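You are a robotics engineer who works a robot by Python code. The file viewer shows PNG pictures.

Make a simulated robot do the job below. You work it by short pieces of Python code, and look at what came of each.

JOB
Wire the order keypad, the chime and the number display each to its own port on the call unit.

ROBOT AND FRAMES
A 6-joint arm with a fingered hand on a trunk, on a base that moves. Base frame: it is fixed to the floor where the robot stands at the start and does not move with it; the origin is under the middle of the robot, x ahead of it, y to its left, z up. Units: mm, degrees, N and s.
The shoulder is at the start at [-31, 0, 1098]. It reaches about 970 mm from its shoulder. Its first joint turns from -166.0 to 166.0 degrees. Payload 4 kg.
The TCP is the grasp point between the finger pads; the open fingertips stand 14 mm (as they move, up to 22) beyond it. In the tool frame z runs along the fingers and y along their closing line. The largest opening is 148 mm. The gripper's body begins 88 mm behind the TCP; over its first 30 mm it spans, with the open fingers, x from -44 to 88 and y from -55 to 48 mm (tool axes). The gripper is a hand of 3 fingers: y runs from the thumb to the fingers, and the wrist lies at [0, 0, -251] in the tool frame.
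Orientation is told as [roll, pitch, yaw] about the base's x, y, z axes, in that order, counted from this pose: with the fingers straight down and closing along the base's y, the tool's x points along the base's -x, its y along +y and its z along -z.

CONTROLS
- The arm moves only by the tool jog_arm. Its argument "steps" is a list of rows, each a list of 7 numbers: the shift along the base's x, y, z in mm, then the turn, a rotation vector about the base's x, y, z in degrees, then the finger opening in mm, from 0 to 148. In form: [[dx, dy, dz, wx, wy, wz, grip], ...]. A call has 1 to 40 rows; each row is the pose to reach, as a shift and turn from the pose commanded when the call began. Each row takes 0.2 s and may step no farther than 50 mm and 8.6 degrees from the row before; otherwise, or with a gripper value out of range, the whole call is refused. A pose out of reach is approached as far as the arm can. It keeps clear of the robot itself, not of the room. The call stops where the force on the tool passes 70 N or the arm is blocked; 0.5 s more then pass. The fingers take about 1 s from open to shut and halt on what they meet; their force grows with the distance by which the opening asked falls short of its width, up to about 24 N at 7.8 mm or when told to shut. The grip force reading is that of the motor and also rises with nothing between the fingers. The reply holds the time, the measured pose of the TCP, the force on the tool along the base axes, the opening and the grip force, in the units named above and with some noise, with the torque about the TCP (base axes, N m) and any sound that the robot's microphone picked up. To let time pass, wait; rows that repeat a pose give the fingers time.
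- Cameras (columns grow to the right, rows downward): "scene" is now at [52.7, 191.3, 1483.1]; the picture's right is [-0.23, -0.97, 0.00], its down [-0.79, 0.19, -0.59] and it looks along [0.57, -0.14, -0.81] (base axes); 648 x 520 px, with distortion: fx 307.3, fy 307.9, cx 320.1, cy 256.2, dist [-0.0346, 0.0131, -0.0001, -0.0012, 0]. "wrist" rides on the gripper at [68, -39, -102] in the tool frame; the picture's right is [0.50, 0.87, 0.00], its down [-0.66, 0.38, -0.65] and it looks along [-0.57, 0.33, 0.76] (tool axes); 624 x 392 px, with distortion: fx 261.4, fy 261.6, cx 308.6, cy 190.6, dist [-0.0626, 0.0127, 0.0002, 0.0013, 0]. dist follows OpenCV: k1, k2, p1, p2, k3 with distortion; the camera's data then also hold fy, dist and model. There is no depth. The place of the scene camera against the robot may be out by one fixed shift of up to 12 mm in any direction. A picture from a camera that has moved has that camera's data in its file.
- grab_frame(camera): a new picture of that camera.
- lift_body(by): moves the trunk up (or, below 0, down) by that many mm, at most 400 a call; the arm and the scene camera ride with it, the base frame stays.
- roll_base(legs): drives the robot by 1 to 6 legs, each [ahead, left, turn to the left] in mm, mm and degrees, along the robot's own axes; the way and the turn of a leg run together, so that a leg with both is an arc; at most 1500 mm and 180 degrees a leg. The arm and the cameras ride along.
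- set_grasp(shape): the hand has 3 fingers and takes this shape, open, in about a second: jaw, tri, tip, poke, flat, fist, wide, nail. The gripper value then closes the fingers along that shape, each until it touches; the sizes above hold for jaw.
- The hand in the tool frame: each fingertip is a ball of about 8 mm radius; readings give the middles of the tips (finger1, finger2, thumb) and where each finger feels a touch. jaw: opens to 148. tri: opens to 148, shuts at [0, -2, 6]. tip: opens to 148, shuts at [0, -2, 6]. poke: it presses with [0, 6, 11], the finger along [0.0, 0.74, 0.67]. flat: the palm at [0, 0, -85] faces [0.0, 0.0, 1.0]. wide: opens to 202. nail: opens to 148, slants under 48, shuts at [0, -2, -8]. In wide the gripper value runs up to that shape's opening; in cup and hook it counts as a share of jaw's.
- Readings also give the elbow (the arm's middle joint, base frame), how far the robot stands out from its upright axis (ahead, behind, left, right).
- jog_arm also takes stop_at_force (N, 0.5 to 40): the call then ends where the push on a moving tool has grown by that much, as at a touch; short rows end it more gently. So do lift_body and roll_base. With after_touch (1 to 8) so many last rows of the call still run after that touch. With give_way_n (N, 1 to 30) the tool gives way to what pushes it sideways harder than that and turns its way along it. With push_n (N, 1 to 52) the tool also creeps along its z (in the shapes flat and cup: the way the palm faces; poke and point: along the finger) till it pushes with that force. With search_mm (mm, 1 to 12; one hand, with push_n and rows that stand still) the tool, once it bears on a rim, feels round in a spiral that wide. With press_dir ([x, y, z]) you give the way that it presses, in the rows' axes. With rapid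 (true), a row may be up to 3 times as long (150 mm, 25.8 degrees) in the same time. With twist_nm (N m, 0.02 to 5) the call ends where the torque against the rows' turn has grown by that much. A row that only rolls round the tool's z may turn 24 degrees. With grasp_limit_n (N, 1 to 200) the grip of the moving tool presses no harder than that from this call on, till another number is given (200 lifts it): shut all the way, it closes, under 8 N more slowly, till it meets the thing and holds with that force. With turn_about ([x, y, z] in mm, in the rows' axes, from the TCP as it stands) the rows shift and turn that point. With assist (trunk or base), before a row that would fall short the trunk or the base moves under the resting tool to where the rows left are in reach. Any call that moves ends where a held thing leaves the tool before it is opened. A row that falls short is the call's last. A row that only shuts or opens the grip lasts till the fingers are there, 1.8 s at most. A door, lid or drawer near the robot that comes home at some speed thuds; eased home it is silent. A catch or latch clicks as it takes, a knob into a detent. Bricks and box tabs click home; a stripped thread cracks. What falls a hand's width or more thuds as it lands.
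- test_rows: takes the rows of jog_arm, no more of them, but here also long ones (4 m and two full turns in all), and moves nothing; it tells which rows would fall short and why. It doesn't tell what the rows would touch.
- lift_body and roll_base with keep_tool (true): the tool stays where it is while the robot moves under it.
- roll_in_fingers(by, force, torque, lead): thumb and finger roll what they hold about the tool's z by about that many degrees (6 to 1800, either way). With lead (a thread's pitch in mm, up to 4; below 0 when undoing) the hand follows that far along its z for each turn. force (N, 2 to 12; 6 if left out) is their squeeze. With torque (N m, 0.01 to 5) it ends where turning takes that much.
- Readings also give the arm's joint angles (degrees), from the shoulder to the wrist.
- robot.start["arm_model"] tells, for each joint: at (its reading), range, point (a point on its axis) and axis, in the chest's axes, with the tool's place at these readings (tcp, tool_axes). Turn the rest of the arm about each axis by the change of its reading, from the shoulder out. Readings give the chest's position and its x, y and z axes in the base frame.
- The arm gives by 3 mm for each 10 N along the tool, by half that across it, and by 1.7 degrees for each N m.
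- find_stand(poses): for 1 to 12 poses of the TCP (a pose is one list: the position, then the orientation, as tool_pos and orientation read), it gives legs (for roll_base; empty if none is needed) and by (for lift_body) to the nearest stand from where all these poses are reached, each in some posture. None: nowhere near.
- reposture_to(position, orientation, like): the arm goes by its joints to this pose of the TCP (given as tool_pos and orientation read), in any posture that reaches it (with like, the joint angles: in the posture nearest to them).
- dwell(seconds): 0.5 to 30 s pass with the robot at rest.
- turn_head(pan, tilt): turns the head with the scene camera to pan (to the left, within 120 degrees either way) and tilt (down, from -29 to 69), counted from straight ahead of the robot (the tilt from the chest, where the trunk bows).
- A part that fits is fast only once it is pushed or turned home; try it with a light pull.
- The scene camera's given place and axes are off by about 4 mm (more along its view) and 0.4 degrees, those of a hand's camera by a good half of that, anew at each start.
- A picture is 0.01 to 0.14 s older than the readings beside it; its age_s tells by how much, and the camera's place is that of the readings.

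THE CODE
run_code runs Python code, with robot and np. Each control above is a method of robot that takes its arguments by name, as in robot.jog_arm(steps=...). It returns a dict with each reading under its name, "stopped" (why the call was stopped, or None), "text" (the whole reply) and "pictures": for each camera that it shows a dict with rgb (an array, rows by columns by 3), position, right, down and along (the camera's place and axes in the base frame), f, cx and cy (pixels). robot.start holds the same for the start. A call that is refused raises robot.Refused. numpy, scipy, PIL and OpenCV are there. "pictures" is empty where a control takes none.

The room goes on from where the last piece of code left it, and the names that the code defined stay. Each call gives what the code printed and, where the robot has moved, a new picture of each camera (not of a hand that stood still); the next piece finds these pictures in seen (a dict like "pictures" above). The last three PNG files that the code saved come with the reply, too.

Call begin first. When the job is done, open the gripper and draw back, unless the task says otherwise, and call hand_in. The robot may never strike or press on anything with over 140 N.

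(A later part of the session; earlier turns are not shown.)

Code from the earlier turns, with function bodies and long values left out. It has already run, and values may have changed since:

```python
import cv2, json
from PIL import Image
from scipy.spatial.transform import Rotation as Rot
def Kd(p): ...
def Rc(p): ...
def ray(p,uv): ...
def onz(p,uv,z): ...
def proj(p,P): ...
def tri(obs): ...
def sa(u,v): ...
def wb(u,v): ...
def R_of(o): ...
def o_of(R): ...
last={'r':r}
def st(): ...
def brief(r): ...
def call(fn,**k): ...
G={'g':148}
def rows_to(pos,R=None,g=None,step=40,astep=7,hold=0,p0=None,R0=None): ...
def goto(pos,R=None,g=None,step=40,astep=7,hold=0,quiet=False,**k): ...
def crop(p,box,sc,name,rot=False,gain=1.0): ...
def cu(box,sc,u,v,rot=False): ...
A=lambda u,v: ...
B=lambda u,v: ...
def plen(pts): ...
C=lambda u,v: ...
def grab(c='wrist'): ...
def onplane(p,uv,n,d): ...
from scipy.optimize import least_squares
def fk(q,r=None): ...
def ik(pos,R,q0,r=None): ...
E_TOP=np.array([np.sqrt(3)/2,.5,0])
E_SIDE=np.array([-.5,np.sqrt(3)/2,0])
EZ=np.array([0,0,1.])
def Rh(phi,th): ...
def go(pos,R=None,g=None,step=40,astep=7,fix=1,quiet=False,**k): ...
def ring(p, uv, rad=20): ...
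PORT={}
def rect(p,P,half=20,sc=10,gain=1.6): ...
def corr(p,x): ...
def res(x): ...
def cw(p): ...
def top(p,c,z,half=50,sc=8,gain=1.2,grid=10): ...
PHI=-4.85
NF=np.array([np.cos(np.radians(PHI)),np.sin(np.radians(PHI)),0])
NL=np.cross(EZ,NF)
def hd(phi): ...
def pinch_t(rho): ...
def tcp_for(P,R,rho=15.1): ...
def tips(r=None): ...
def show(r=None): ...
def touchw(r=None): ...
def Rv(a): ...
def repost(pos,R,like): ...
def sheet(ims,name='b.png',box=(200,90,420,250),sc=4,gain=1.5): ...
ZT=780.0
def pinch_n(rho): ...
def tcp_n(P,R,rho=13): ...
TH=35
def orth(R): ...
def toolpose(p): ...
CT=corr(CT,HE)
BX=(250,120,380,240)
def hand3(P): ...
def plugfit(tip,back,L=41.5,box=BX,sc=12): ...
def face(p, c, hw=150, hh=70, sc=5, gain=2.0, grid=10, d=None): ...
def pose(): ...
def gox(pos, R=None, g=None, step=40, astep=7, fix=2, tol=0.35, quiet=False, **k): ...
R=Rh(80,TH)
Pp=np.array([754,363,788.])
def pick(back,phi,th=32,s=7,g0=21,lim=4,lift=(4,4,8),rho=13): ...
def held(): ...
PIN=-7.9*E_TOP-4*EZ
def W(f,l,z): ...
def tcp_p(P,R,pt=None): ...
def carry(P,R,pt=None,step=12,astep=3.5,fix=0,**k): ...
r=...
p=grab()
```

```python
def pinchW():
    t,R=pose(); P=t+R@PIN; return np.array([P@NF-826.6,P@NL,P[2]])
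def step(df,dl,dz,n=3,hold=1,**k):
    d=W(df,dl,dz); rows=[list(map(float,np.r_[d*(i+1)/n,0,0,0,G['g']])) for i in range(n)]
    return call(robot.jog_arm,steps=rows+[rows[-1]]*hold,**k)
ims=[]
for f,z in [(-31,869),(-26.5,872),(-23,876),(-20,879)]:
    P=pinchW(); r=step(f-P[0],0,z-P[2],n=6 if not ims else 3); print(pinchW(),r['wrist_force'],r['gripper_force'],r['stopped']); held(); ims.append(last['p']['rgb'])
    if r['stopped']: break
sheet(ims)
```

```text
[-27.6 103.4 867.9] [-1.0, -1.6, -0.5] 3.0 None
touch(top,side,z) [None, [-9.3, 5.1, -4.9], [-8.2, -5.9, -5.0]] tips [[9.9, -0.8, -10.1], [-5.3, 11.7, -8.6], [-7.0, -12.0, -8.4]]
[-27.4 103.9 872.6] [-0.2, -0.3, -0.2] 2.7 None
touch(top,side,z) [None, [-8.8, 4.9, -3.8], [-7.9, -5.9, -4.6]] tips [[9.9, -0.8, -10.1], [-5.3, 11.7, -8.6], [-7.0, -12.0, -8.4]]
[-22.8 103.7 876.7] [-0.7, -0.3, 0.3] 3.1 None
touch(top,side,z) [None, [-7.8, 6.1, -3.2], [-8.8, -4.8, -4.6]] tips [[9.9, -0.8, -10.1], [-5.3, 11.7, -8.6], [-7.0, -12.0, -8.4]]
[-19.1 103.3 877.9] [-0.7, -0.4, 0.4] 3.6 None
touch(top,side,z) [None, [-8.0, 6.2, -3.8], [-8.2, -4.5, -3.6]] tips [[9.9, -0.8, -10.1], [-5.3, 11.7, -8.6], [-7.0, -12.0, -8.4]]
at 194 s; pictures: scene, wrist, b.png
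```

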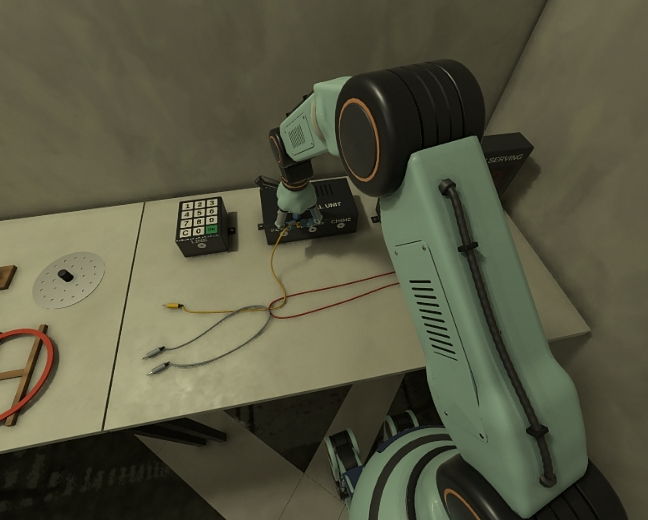

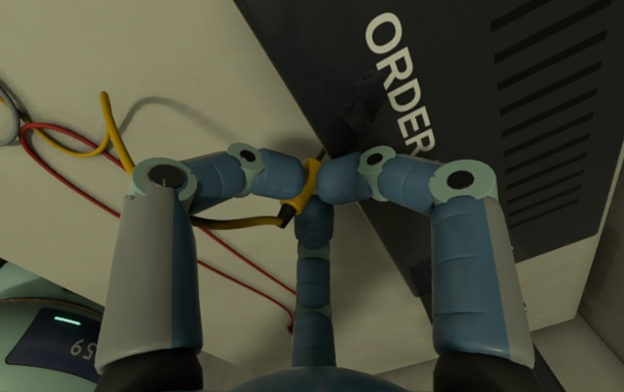

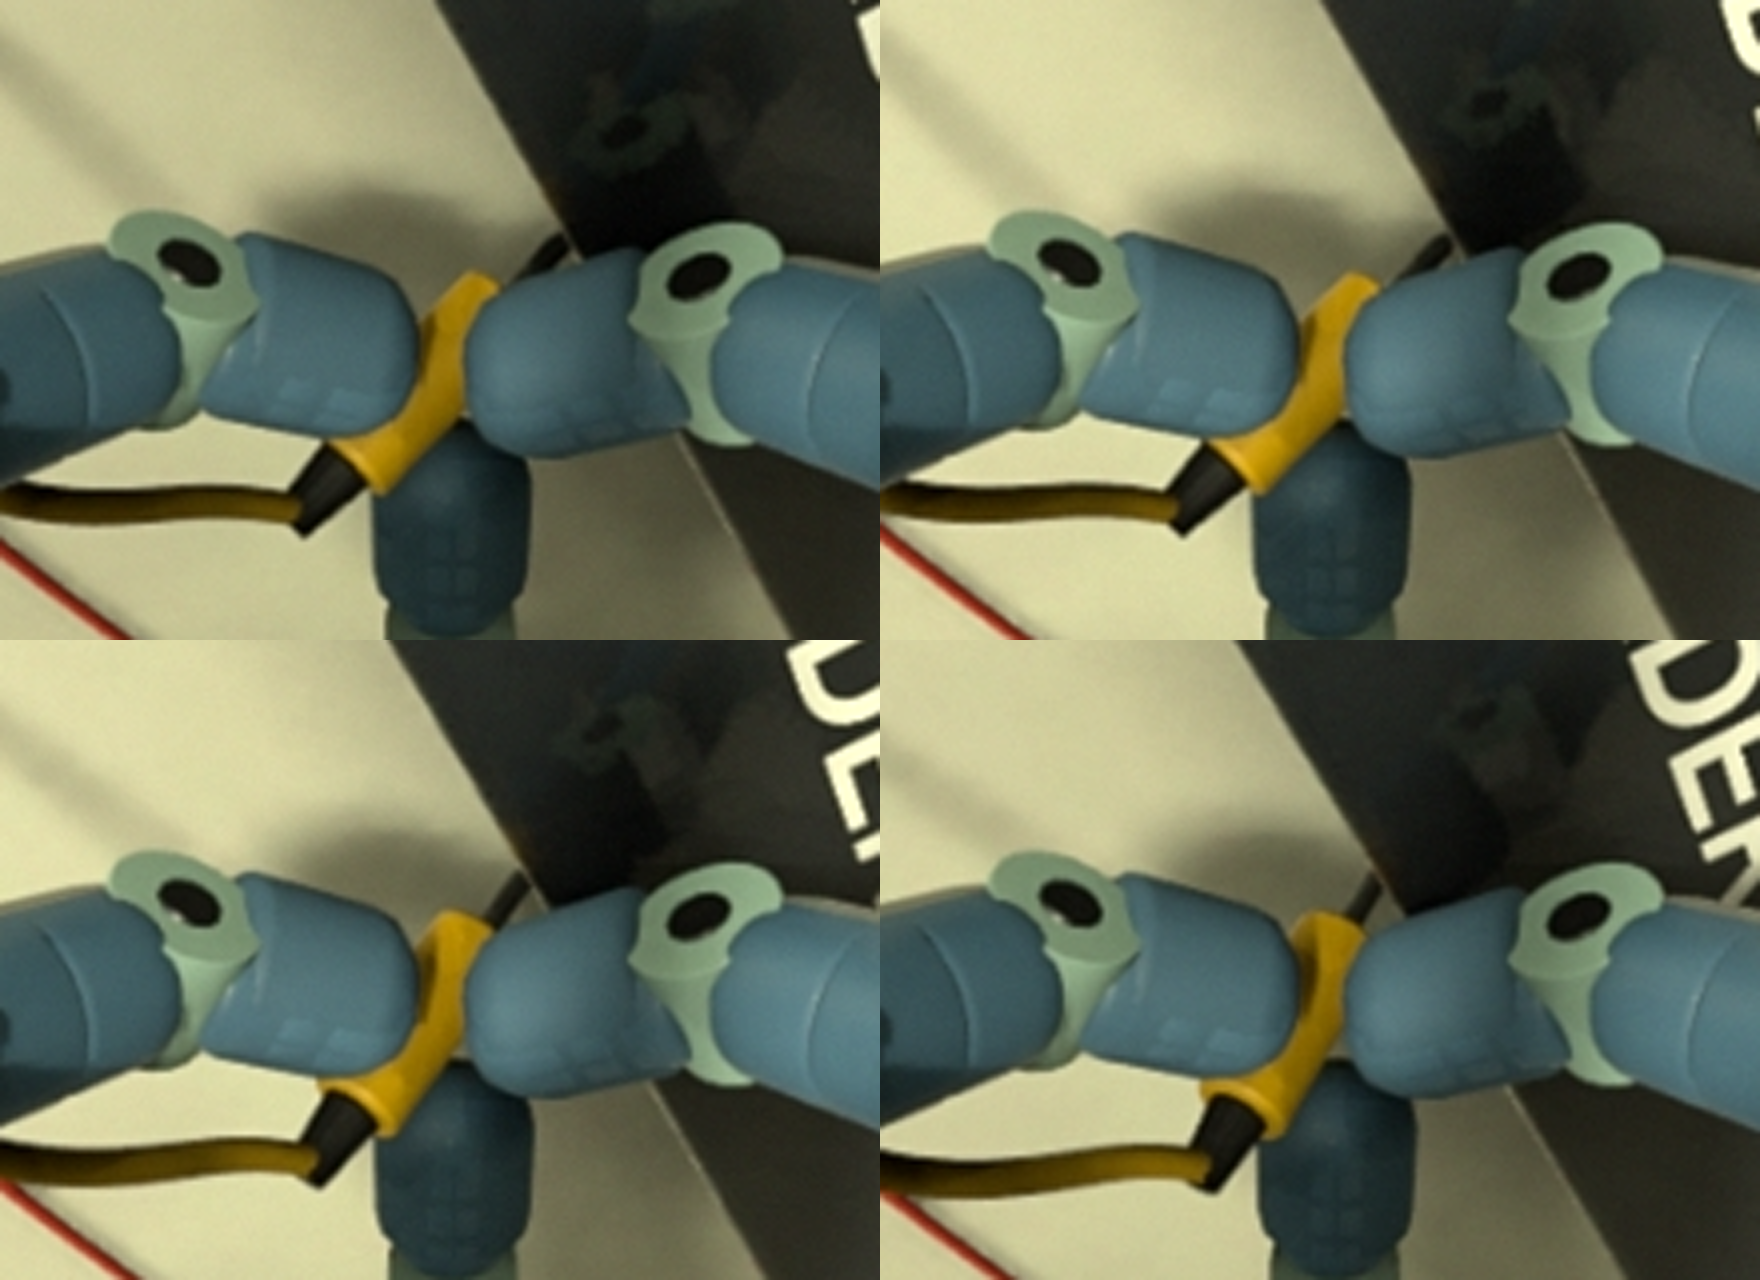

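```python
ims=[]
for f,z in [(-16.5,880),(-14.2,881)]:
    P=pinchW(); r=step(f-P[0],0,z-P[2],n=3); print(pinchW(),r['wrist_force'],r['gripper_force'],r['stopped']); held(); ims.append(last['p']['rgb'])
    if r['stopped']: break
r=step(-30,0,0,n=6); print(pinchW(),r['stopped']); held()
sheet(ims,'a.png')
p=grab(); crop(p,BX,12,'b.png',gain=1.6)
```

```text
[-17.  103.2 881.7] [-0.6, 0.3, 0.0] 3.0 None
touch(top,side,z) [None, [-7.6, 5.6, -3.2], [-8.8, -5.7, -4.0]] tips [[9.9, -0.8, -10.1], [-5.3, 11.7, -8.6], [-7.0, -12.0, -8.4]]
[-14.4 103.  879.9] [1.0, 1.1, -0.1] 3.2 None
touch(top,side,z) [None, [-8.3, 4.9, -4.1], [-9.1, -4.6, -4.0]] tips [[9.9, -0.8, -10.1], [-5.3, 11.7, -8.6], [-7.0, -12.0, -8.4]]
[-44.2 102.7 881. ] None
touch(top,side,z) [None, [-7.3, 5.3, -2.8], [-8.3, -5.4, -3.1]] tips [[9.9, -0.8, -10.1], [-5.3, 11.7, -8.6], [-7.0, -12.0, -8.4]]
at 197 s; pictures: scene, wrist, a.png, b.png
```

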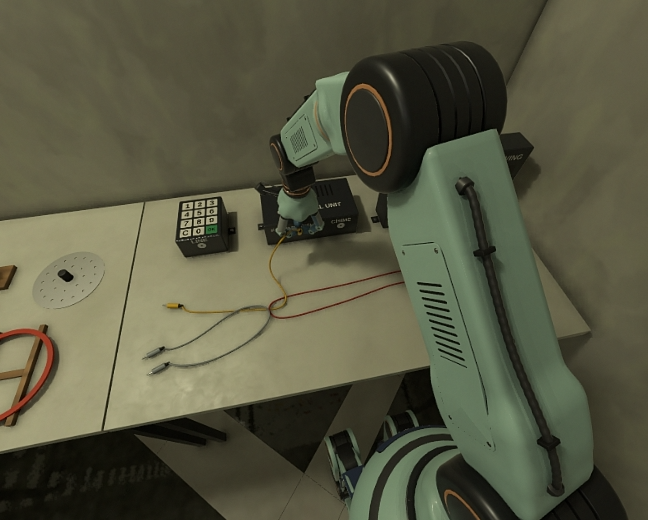

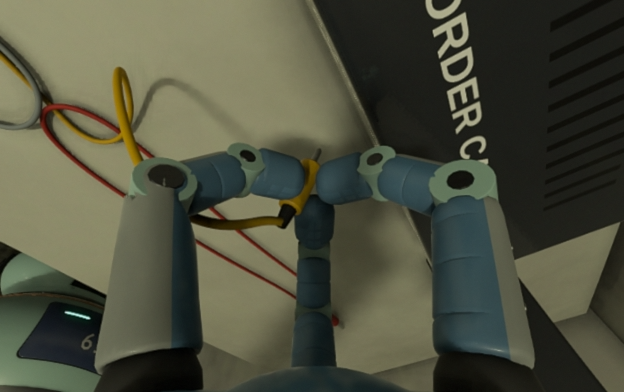

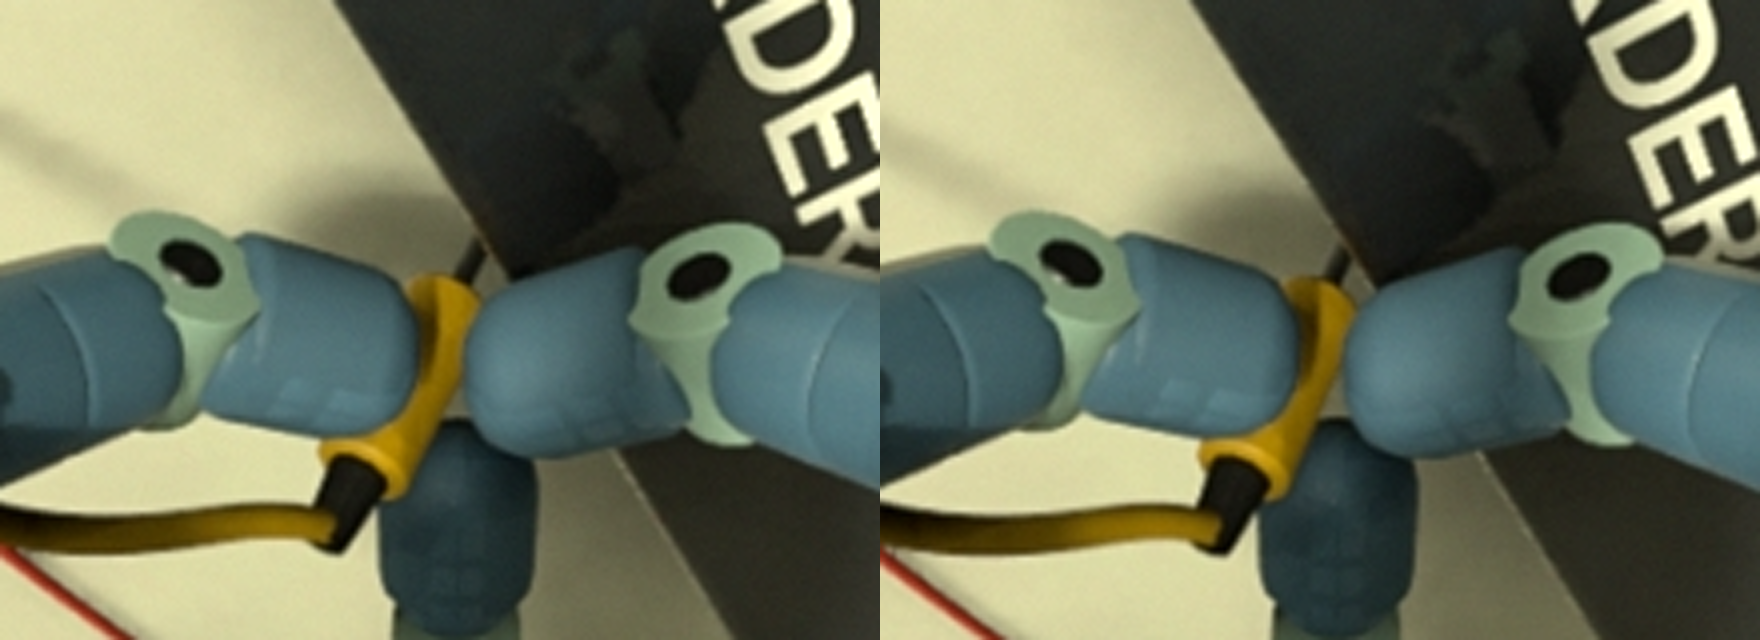

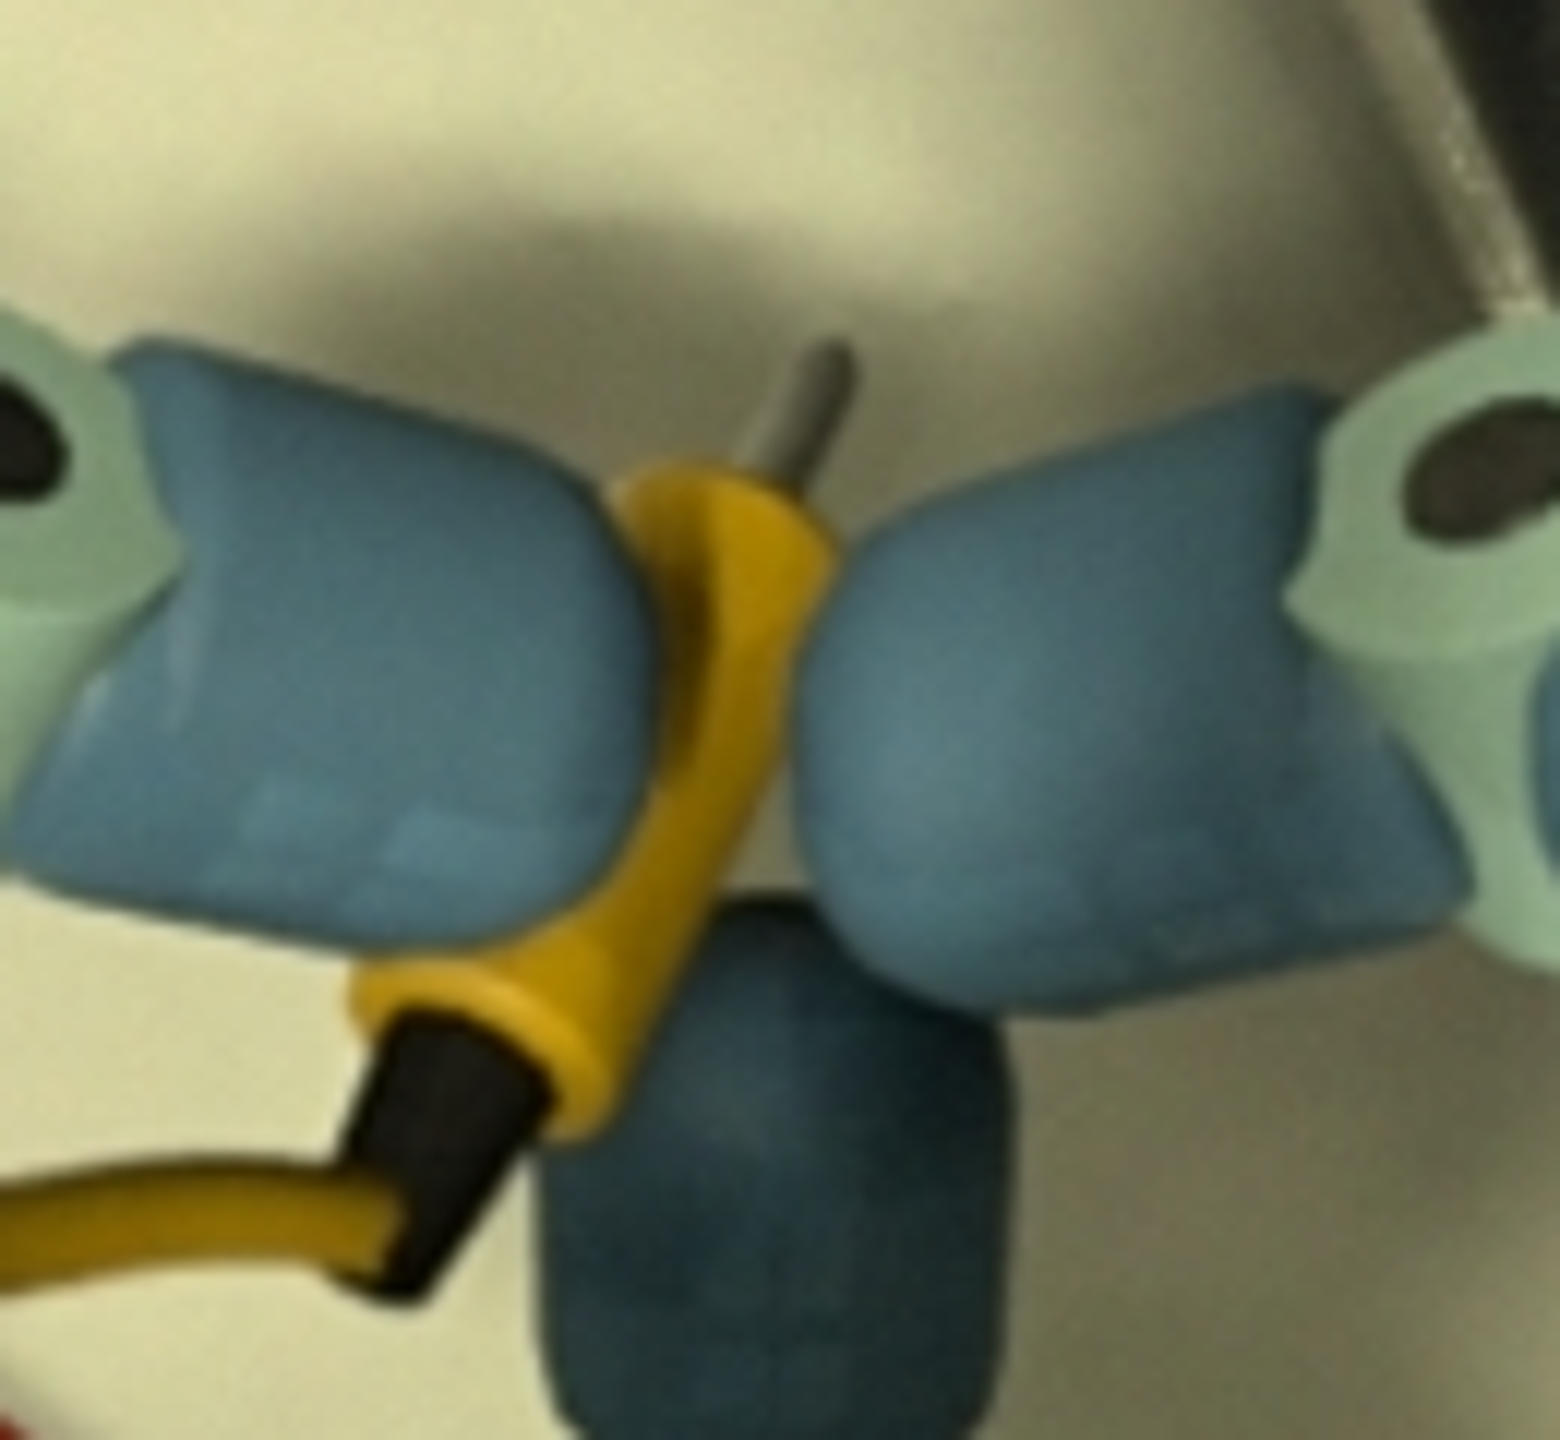

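```python
def plugfit2(tip,back,L=41.5,box=BX,sc=12,pin=None):
    # axis through the pinch middle; tip and barrel back on their rays
    pin=PIN if pin is None else pin
    ot,vt=ray(CT,cu(box,sc,*tip)); ob,vb=ray(CT,cu(box,sc,*back))
    def f(x):
        T=ot+vt*x[0];Bk=ob+vb*x[1];d=T-Bk;l=np.linalg.norm(d);d=d/l
        e=(pin-Bk)-d*((pin-Bk)@d)
        return [(l-L)/.4,(e@E_SIDE)/.7,(e@np.cross(d,E_SIDE))/1.5,np.degrees(d@E_SIDE)/6]
    so=least_squares(f,[150,125]); T=ot+vt*so.x[0];Bk=ob+vb*so.x[1]; d=hand3(T-Bk)
    print('tip',hand3(T),'back',hand3(Bk),'len %.1f alpha %.1f yaw %.1f'%(np.linalg.norm(d),np.degrees(np.arctan2(d[2],d[0])),np.degrees(np.arcsin(d[1]/np.linalg.norm(d)))),'res',so.fun)
    return T,(T-Bk)/np.linalg.norm(T-Bk)
plugfit((838,340),(480,1045)); T,D=plugfit2((838,340),(480,1045))
carry(W(826.6-70,105,905),Rh(PHI,20))
R1=Rh(PHI,68); P1=tcp_p(W(826.6-70,120,905),R1)
q0=np.array(st()['joint angles']); q1,e=ik(P1,R1,[-10,35,0,130,10,-60,60]); print(q0,q1,e)
for a in np.linspace(0,1,8):
    t,Rq,_=fk(q0+a*(q1-q0)); X=t+Rq@T; print(np.array([X@NF-826.6,X@NL,X[2]]))
```

```text
-1 tip [ 5.5 -1.  24.9] back [-11.4  -1.  -13.1] len 41.6 alpha 66.1
0 tip [ 5.   0.  26.7] back [-12.1  -0.  -11.9] len 42.2 alpha 66.1
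1 tip [ 4.5  1.  28.5] back [-12.9   1.  -10.6] len 42.8 alpha 66.1
tip [ 5.2 -0.5 25.8] back [-12.1  -0.  -11.9] len 41.5 alpha 65.3 yaw -0.7 res [ 0.   0.2 -0.3 -0.1]
err [-0.62, 0.45, -0.31] ang 0.26 n 0 F [0.6, -0.1, -1.1] w 10.7 gf 3.3 None
[-13.4  25.4   0.  107.8 -22.8  20.7  97.9] [-22.1  35.1   0.  131.8  28.7 -65.1  54.3] 0.0
[-48.5 106.4 881.6]
[-47.8 149.8 867.2]
[-44.3 179.9 861.5]
[-38.6 195.1 862. ]
[-32.6 195.  867. ]
[-28.8 180.7 875.7]
[-29.7 154.6 888.4]
[-37.5 120.5 906. ]
at 198 s; pictures: scene, wrist
```

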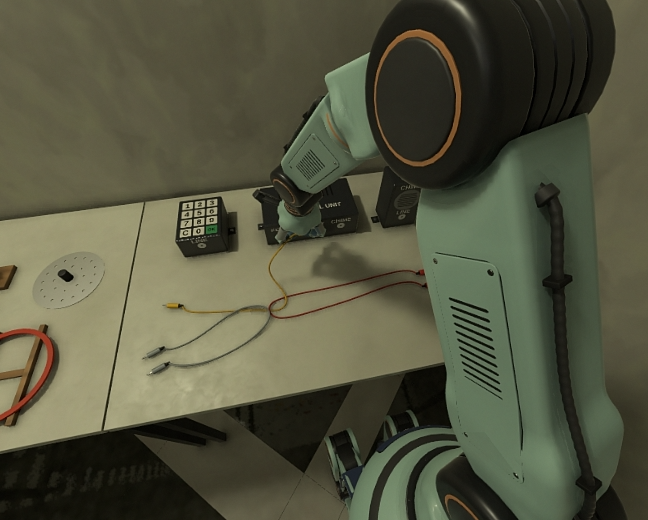

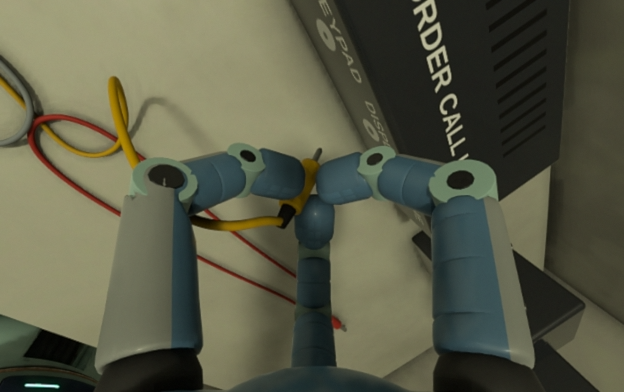

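```python
carry(W(826.6-85,90,905),Rh(PHI,20))
R1=Rh(PHI,65); r=repost(tcp_p(W(826.6-85,110,905),R1),R1,[-20,35,0,130,25,-60,55]); held()
if not r['stopped']:
    carry(W(826.6-55,142.8,826),R1,fix=1); held()
    ims=[last['p']['rgb']]
    for f in (7,10,14):
        r=call(robot.jog_arm,steps=[[0,0,0,0,0,0,0]]*4,grasp_limit_n=f); brief(r); held(); ims.append(grab()['rgb'])
        if r['stopped']: break
    sheet(ims,gain=1.8)
```

```text
err [-0.13, 0.2, -0.27] ang 0.18 n 0 F [-0.4, -0.7, -0.4] w 10.7 gf 2.7 None
Traceback (most recent call last):
  File "code48", line 3, in <module>
    R1=Rh(PHI,65); r=repost(tcp_p(W(826.6-85,110,905),R1),R1,[-20,35,0,130,25,-60,55]); held()
                     ~~~~~~^^^^^^^^^^^^^^^^^^^^^^^^^^^^^^^^^^^^^^^^^^^^^^^^^^^^^^^^^^^
  File "code32", line 4, in repost
    r=call(robot.reposture_to,position=list(map(float,pos)),orientation=list(map(float,o_of(R))),like=list(map(float,q1))); brief(r); print(r['joint angles']); return r
  File "code4", line 7, in call
    r=fn(**k); last['r']=r; return r
Refused: it found no way there; nothing moved
at 199 s; pictures: scene, wrist
```

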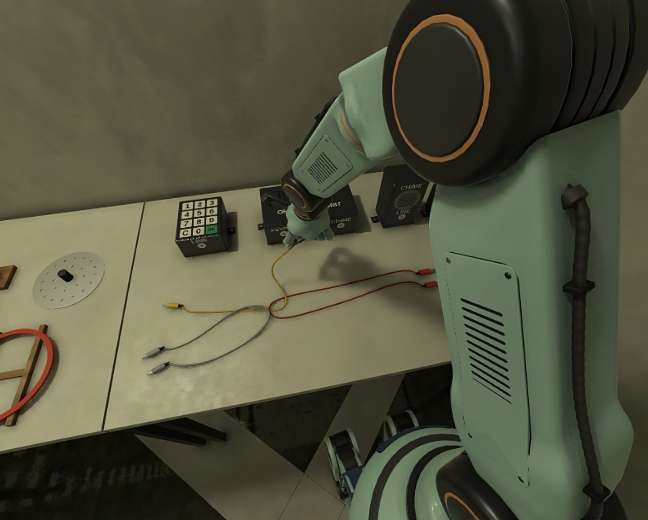

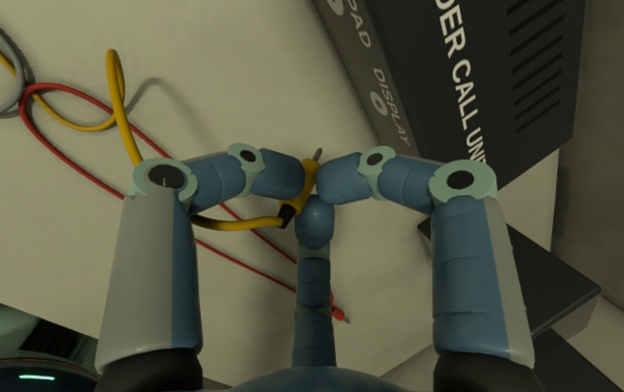

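```python
def plane_pose(P,j5,q0):
    # pinch at P, joint 4 at zero, joint 5 given, top finger upward
    def f(x):
        q=np.array([x[0],x[1],0,x[2],0,j5,x[3]]); t,Rq,_=fk(q)
        return np.r_[t+Rq@PIN-P,(Rq@E_SIDE)[2]*200]
    so=least_squares(f,[q0[0],q0[1],q0[3],60]); x=so.x; q=np.array([x[0],x[1],0,x[2],0,j5,x[3]]); t,Rq,_=fk(q); return q,t,Rq
def cross(P,sg=1):
    qa,ta,Ra=plane_pose(P,12*sg,st()['joint angles']); qb,tb,Rb=plane_pose(P,-12*sg,qa)
    print(qa,qb)
    r=gox(ta,Ra,step=12,astep=3,fix=0); print(r['joint angles'])
    if r['stopped']: return r
    r=call(robot.reposture_to,position=list(map(float,tb)),orientation=list(map(float,o_of(Rb))),like=list(map(float,qb))); brief(r); print(r['joint angles'])
    return r
r=cross(W(826.6-85,100,915)); held()
```

```text
[-10.2  21.3   0.  114.6   0.   12.   56.1] [-10.1  19.9   0.  125.6   0.  -12.   57.5]
err [1.61, 0.48, 0.55] ang 0.33 n 0 F [0.9, 0.2, 0.8] w 9.7 gf 3.3 None
[-10.3, 21.2, 0.0, 114.7, -1.0, 11.7, 57.1]
t 202.1 pos [754.9, 37.7, 916.2] o [21.0, 31.9, -131.9] F [-0.1, 0.2, -0.8] M [-0.02, -0.02, -0.01] w 9.6 gf 3.3 stop None
[-10.1, 19.7, 0.0, 125.6, -0.5, -11.7, 57.8]
touch(top,side,z) [None, [-6.9, 4.2, -3.7], [-8.9, -5.4, -5.5]] tips [[9.9, -0.8, -10.1], [-5.1, 10.3, -7.5], [-7.0, -12.0, -8.4]]
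at 202 s; pictures: scene, wrist
```

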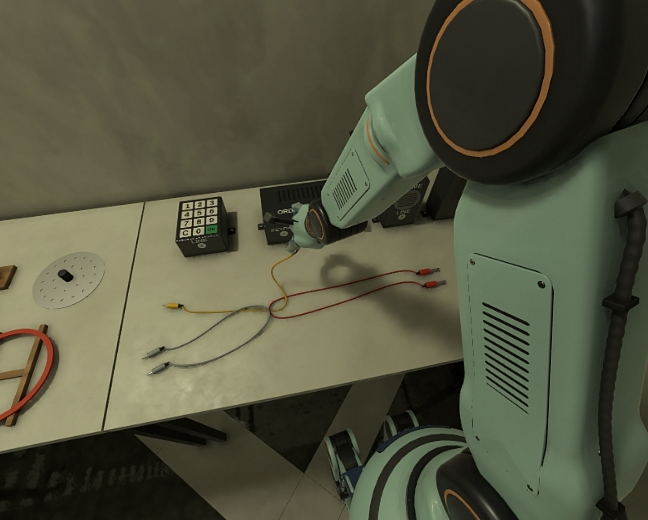

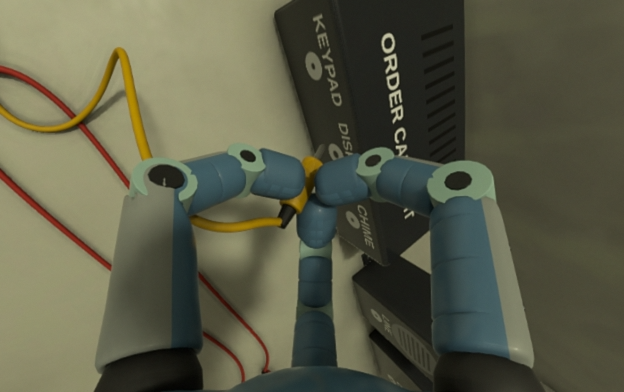

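```python
carry(W(826.6-70,135,870),R1); print(st()['joint angles'])
carry(W(826.6-55,142.8,826),R1,fix=1); held()
p=grab(); crop(p,BX,12,'b.png',gain=1.8)
```

```text
err [1.88, -0.3, 0.65] ang 0.21 n 0 F [-0.1, -0.4, 0.0] w 9.6 gf 3.0 None
[-23.4, 39.4, 0.0, 128.3, 30.3, -63.2, 54.5]
err [-2.97, 0.35, -0.18] ang 0.55 n 1 F [0.8, -0.1, -0.2] w 9.6 gf 3.3 None
touch(top,side,z) [None, [-5.7, 4.5, -4.6], [-8.7, -5.7, -5.0]] tips [[9.9, -0.8, -10.1], [-5.1, 10.3, -7.5], [-6.7, -10.8, -7.8]]
at 206 s; pictures: scene, wrist, b.png
```

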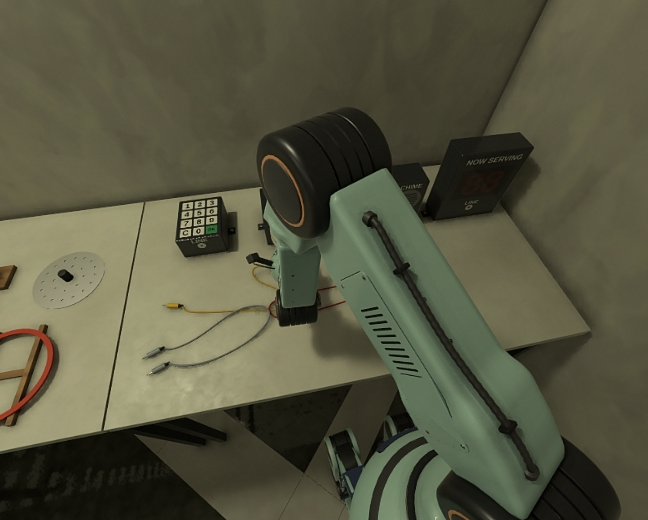

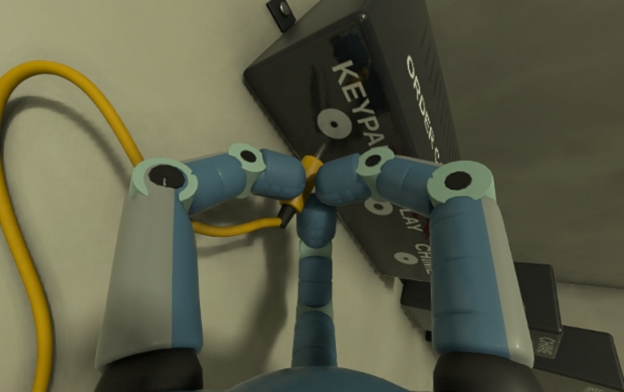

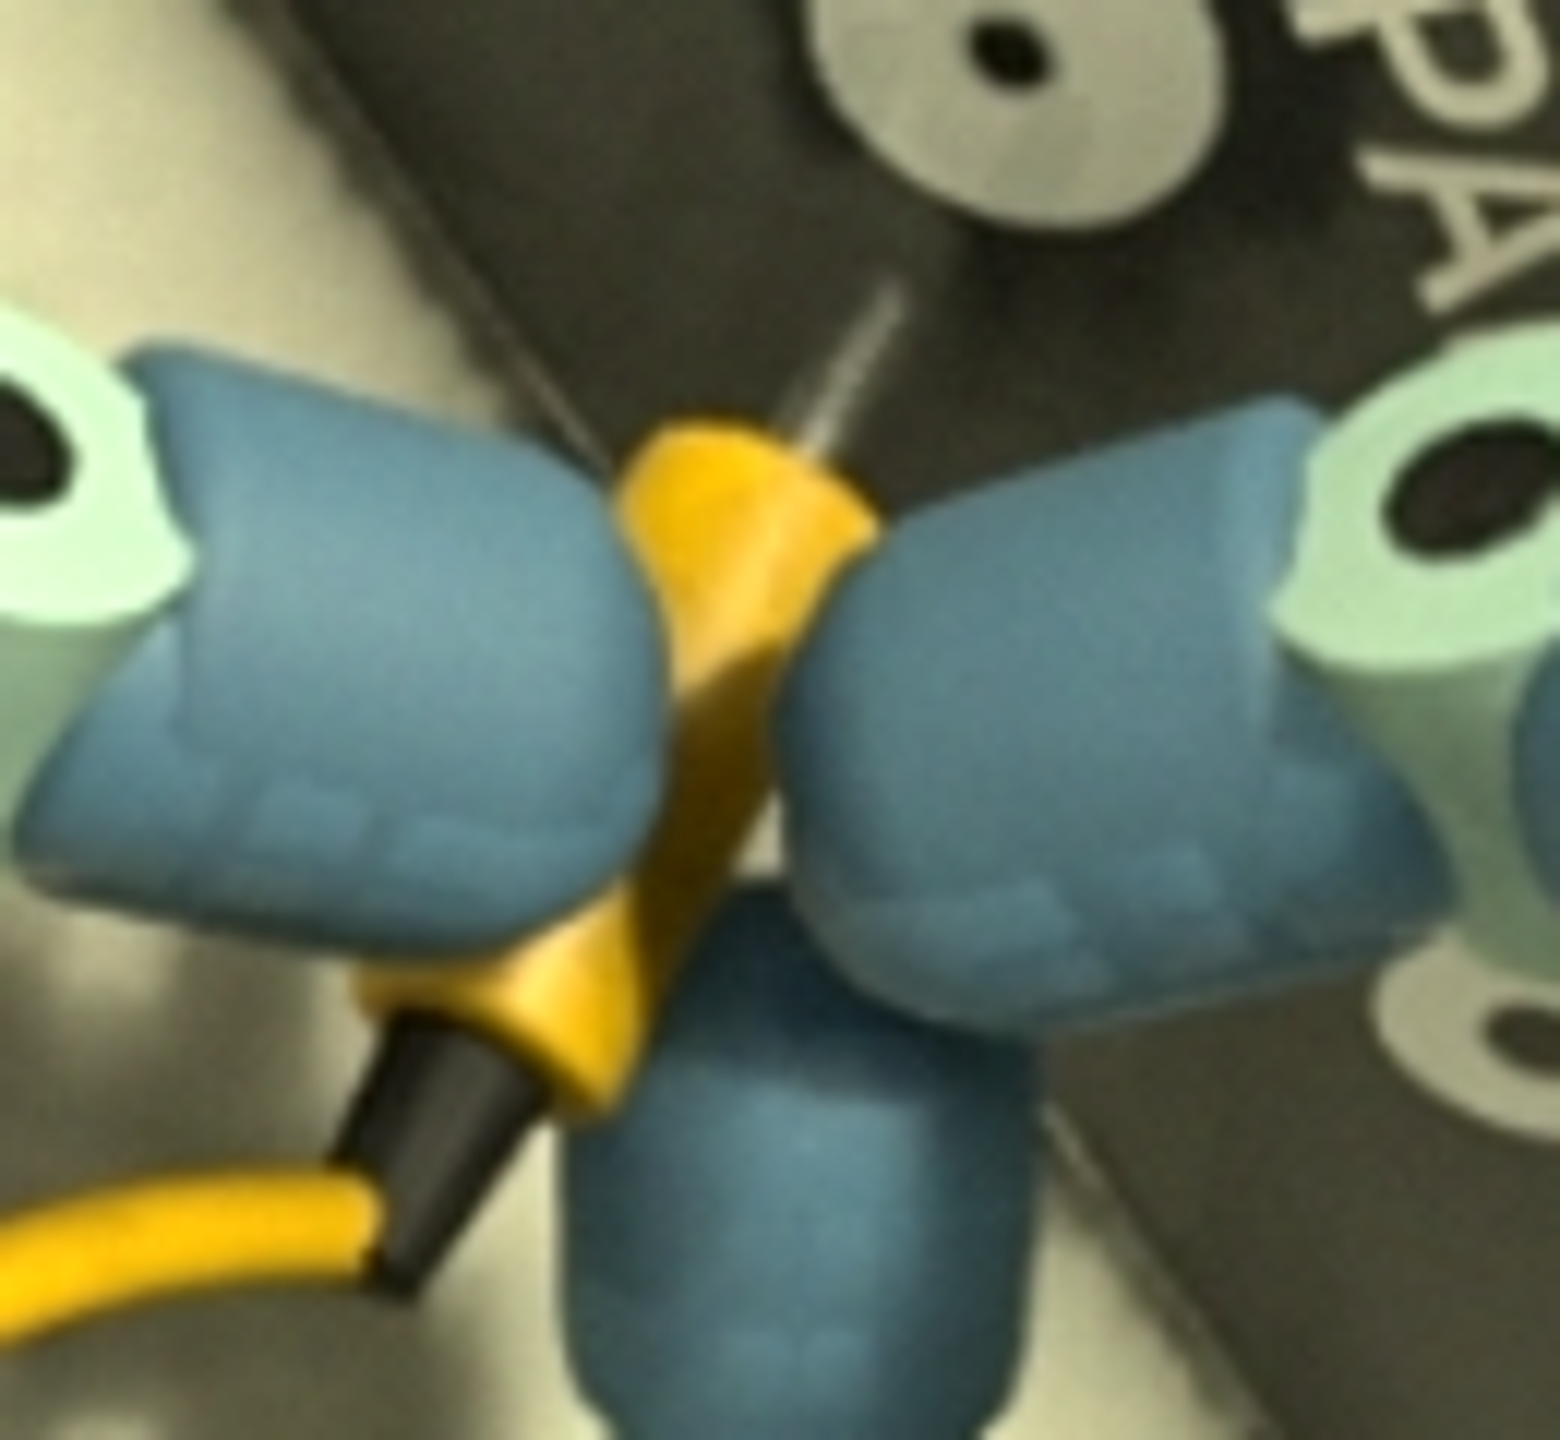

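```python
plugfit((893,277),(482,1040)); T,D=plugfit2((893,277),(482,1040),pin=-7.5*E_TOP-4.5*EZ-0.5*E_SIDE)
t,Rn=toolpose(p); X=t+Rn@T; print('tip',X@NF-826.6,X@NL,X[2],'dir',(Rn@D)@NF,(Rn@D)@NL,(Rn@D)[2])
q=ring(p,(334,124),rad=26); print(q, proj(cw(p),PORT['UK'])); Xh=onplane(cw(p),q[0],NF,826.6); print(Xh@NL,Xh[2])
```

```text
-1 tip [ 8.5 -1.  28.1] back [-11.3  -1.  -12.9] len 45.5 alpha 64.2
0 tip [ 8.   0.  29.9] back [-12.1  -0.  -11.6] len 46.2 alpha 64.2
1 tip [ 7.6  1.  31.8] back [-12.8   1.  -10.4] len 46.8 alpha 64.2
tip [ 9.5 -3.3 23.7] back [-12.1   0.1 -11.5] len 41.5 alpha 58.5 yaw -4.7 res [ 0.1  0.2 -0.2 -0.8]
tip -25.51167661124998 146.39253902723507 829.8223180570797 dir 0.9897389148074415 0.08954213763002908 0.11135118366875794
(array([334.1, 123. ]), 28.161609649658203, 36.16086196899414) [335.3 121.4]
142.04837287691115 824.4092000050028
at 206 s; pictures: none, as the robot has not moved
```

```python
def align_R(D,R):
    d=R@D; ax=np.cross(d,NF); a=np.arcsin(np.linalg.norm(ax)); return Rot.from_rotvec(ax/np.linalg.norm(ax)*a).as_matrix()@R
def facept(p,uv):
    X=onplane(cw(p),uv,NF,826.6); return np.array([X@NL,X[2]])
def tipW(p=None):
    if p is None: pose(); p=last['p']
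    t,Rn=toolpose(p); X=t+Rn@T; return np.array([X@NF-826.6,X@NL,X[2]])
def zoom(p,name='b.png',c=None,h=32,sc=16,gain=1.8,marks=()):
    c=proj(CT,T) if c is None else c
    x0,y0=int(c[0])-h,int(c[1])-h; box=(x0,y0,x0+2*h,y0+2*h)
    im=cv2.resize(np.clip(p['rgb'][y0:y0+2*h,x0:x0+2*h]*gain,0,255).astype(np.uint8),None,fx=sc,fy=sc,interpolation=cv2.INTER_CUBIC)
    for m,col in marks:
        cv2.drawMarker(im,(int((m[0]-x0+.5)*sc),int((m[1]-y0+.5)*sc)),col,cv2.MARKER_CROSS,14,1)
    if name: Image.fromarray(im).save(name)
    last['box']=box; return im
RI=align_R(D,Rn); HOLE=np.array([142.2,824.8])
carry(W(826.6-14,HOLE[0],HOLE[1]),RI,pt=T,fix=1,step=6,astep=2)
P=tipW(); step(-5-P[0],HOLE[0]-P[1],HOLE[1]-P[2],n=4); print(tipW()); held()
p=last['p']; zoom(p,marks=[(proj(CT,T),(255,0,0)),(proj(cw(p),W(826.6,*HOLE)),(0,255,0))]); print(last['box'])
```

```text
err [-1.1, 0.64, 1.37] ang 2.58 n 0 F [0.6, -0.1, -0.7] w 0.0 gf 0.1 stopped in row 5: the held thing left the tool; the commanded pose is now the measured one
[ -6.7 141.2 823.1]
touch(top,side,z) [] tips [[6.6, 0.0, -5.9], [-2.7, 5.3, -6.0], [-2.9, -5.7, -6.9]]
(291, 110, 355, 174)
at 209 s; pictures: scene, wrist, b.png
```

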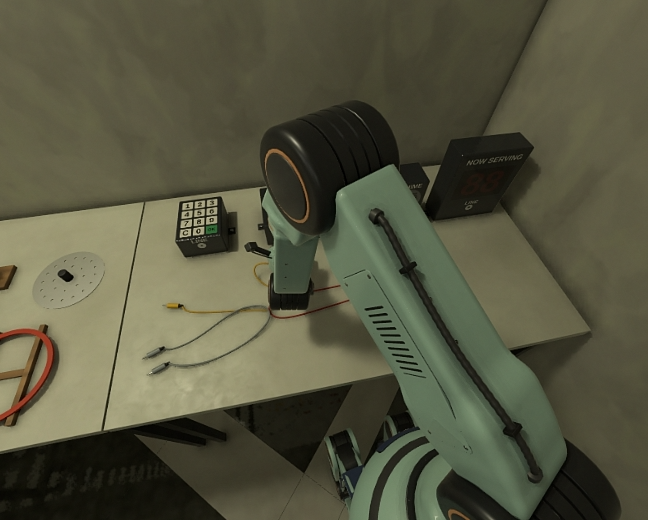

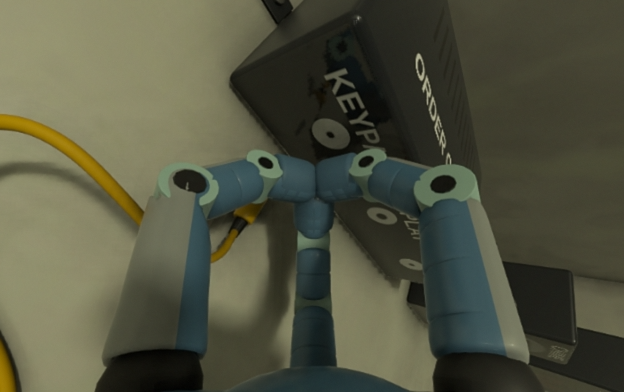

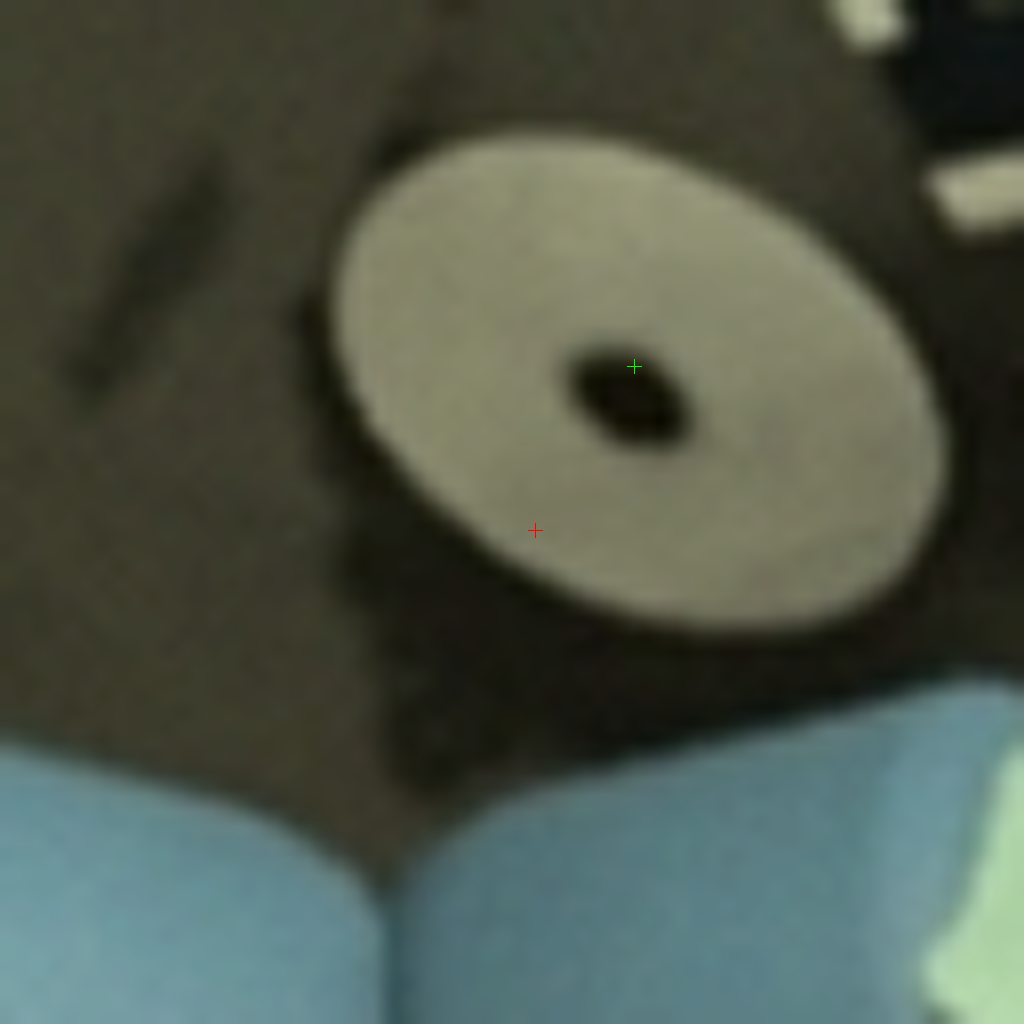

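```python
r=carry(W(826.6-100,130,915),Rh(PHI,55),step=30,astep=6)
r=cross(W(826.6-100,110,925),sg=-1)
gox(W(826.6-75,140,860),Rh(PHI+60,0),g=90,fix=0)
call(robot.dwell,seconds=.5); p=grab(); print(st()['joint angles'])
Image.fromarray(top(cw(p),(780,100),ZT+6,half=80,sc=7)).save('a.png')
```

```text
err [1.14, 1.93, -0.18] ang 0.45 n 0 F [0.9, 0.2, 0.6] w 0.0 gf 4.3 None
[-11.6  17.5   0.  127.9   0.  -12.   57.1] [-11.6  18.9   0.  116.9   0.   12.   55.6]
err [1.08, -0.3, 1.56] ang 0.26 n 0 F [0.2, 0.6, 0.1] w 0.0 gf 4.5 None
[-11.5, 17.1, 0.0, 127.8, 0.5, -11.3, 56.4]
t 215.9 pos [742.5, 51.8, 925.6] o [12.5, 20.2, -132.1] F [-0.5, -0.6, 0.1] M [-0.03, 0.01, -0.02] w 0.0 gf 4.0 stop None
[-11.7, 18.8, 0.0, 117.0, -0.8, 12.0, 56.2]
err [0.02, 0.28, 0.29] ang 0.37 n 0 F [0.2, -0.4, -0.1] w 89.3 gf 0.1 None
[-14.4, 37.3, 0.0, 90.0, -3.0, 44.4, 21.4]
at 218 s; pictures: scene, wrist, a.png
```

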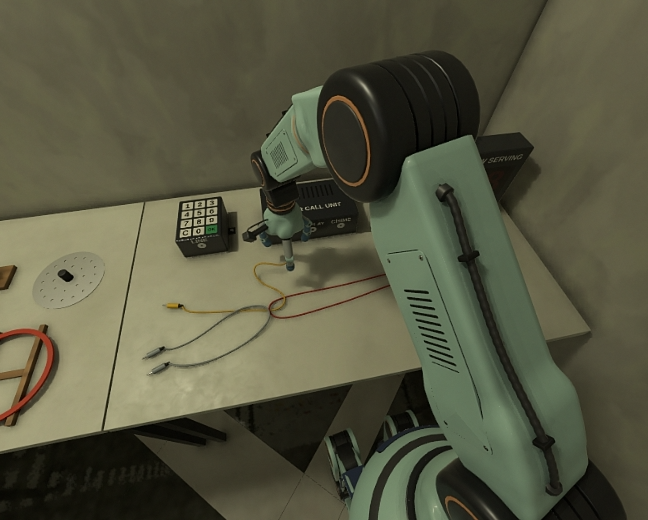

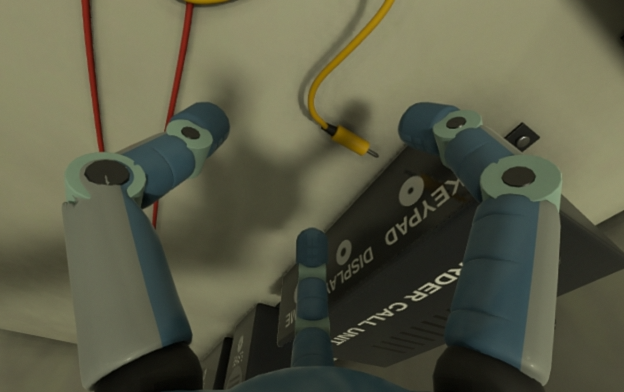

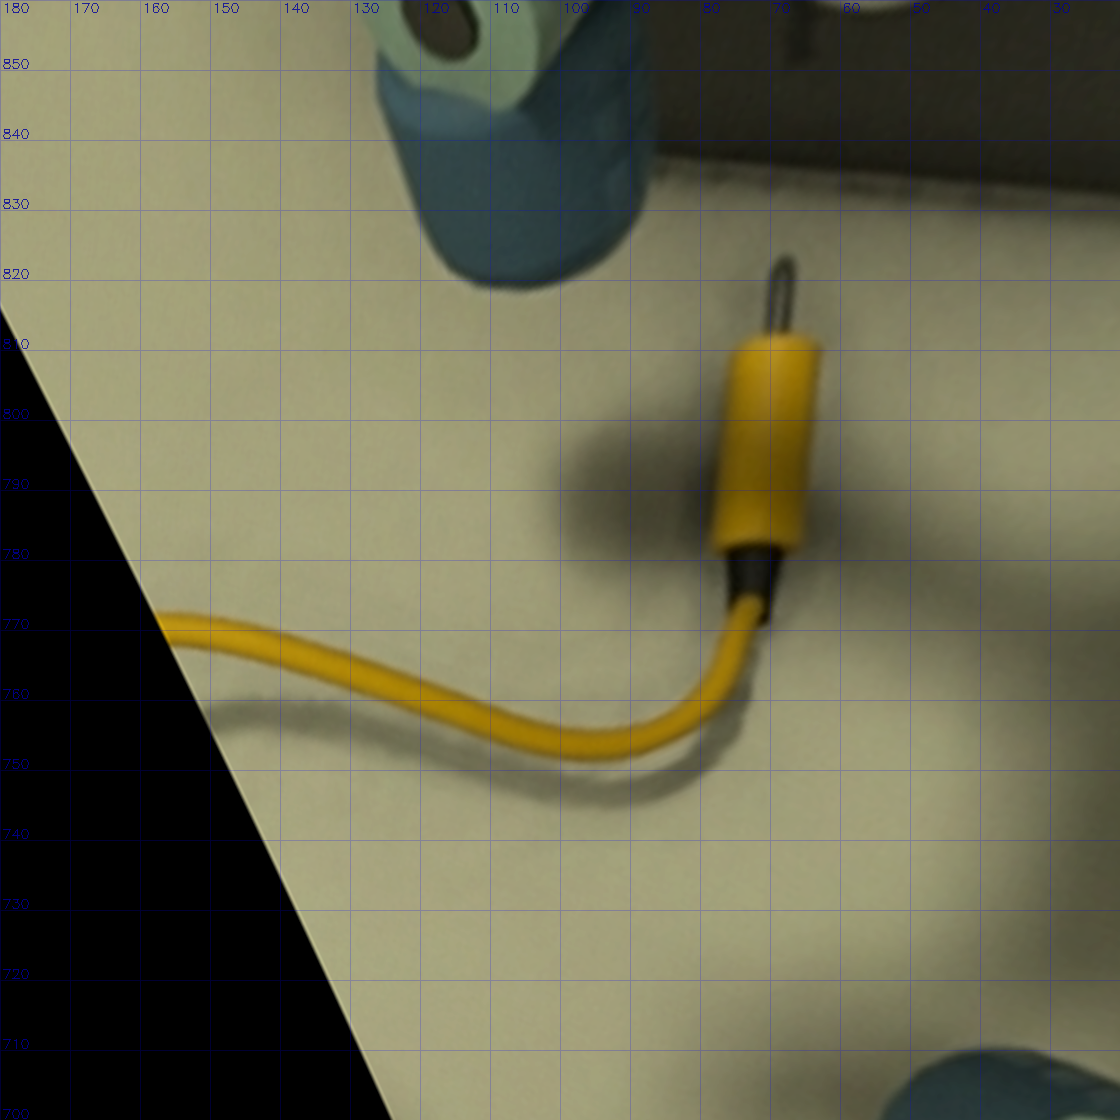

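```python
gox([730,250,880],Rv(50),g=60,fix=0)
gox([712,380,822],Rv(46),g=60,fix=0)
call(robot.dwell,seconds=.5); p=grab(); print(st()['joint angles'])
Image.fromarray(top(cw(p),(715,375),ZT+6)).save('a.png')
```

```text
err [-1.3, -2.54, 0.22] ang 0.27 n 0 F [-0.2, 0.6, -0.4] w 61.2 gf 0.1 None
err [-0.71, 5.44, -1.08] ang 0.22 n 0 F [0.2, 0.0, -0.5] w 59.6 gf 0.0 None
[-42.1, 58.5, 0.0, 57.0, -6.8, 58.2, 59.2]
at 222 s; pictures: scene, wrist, a.png
```

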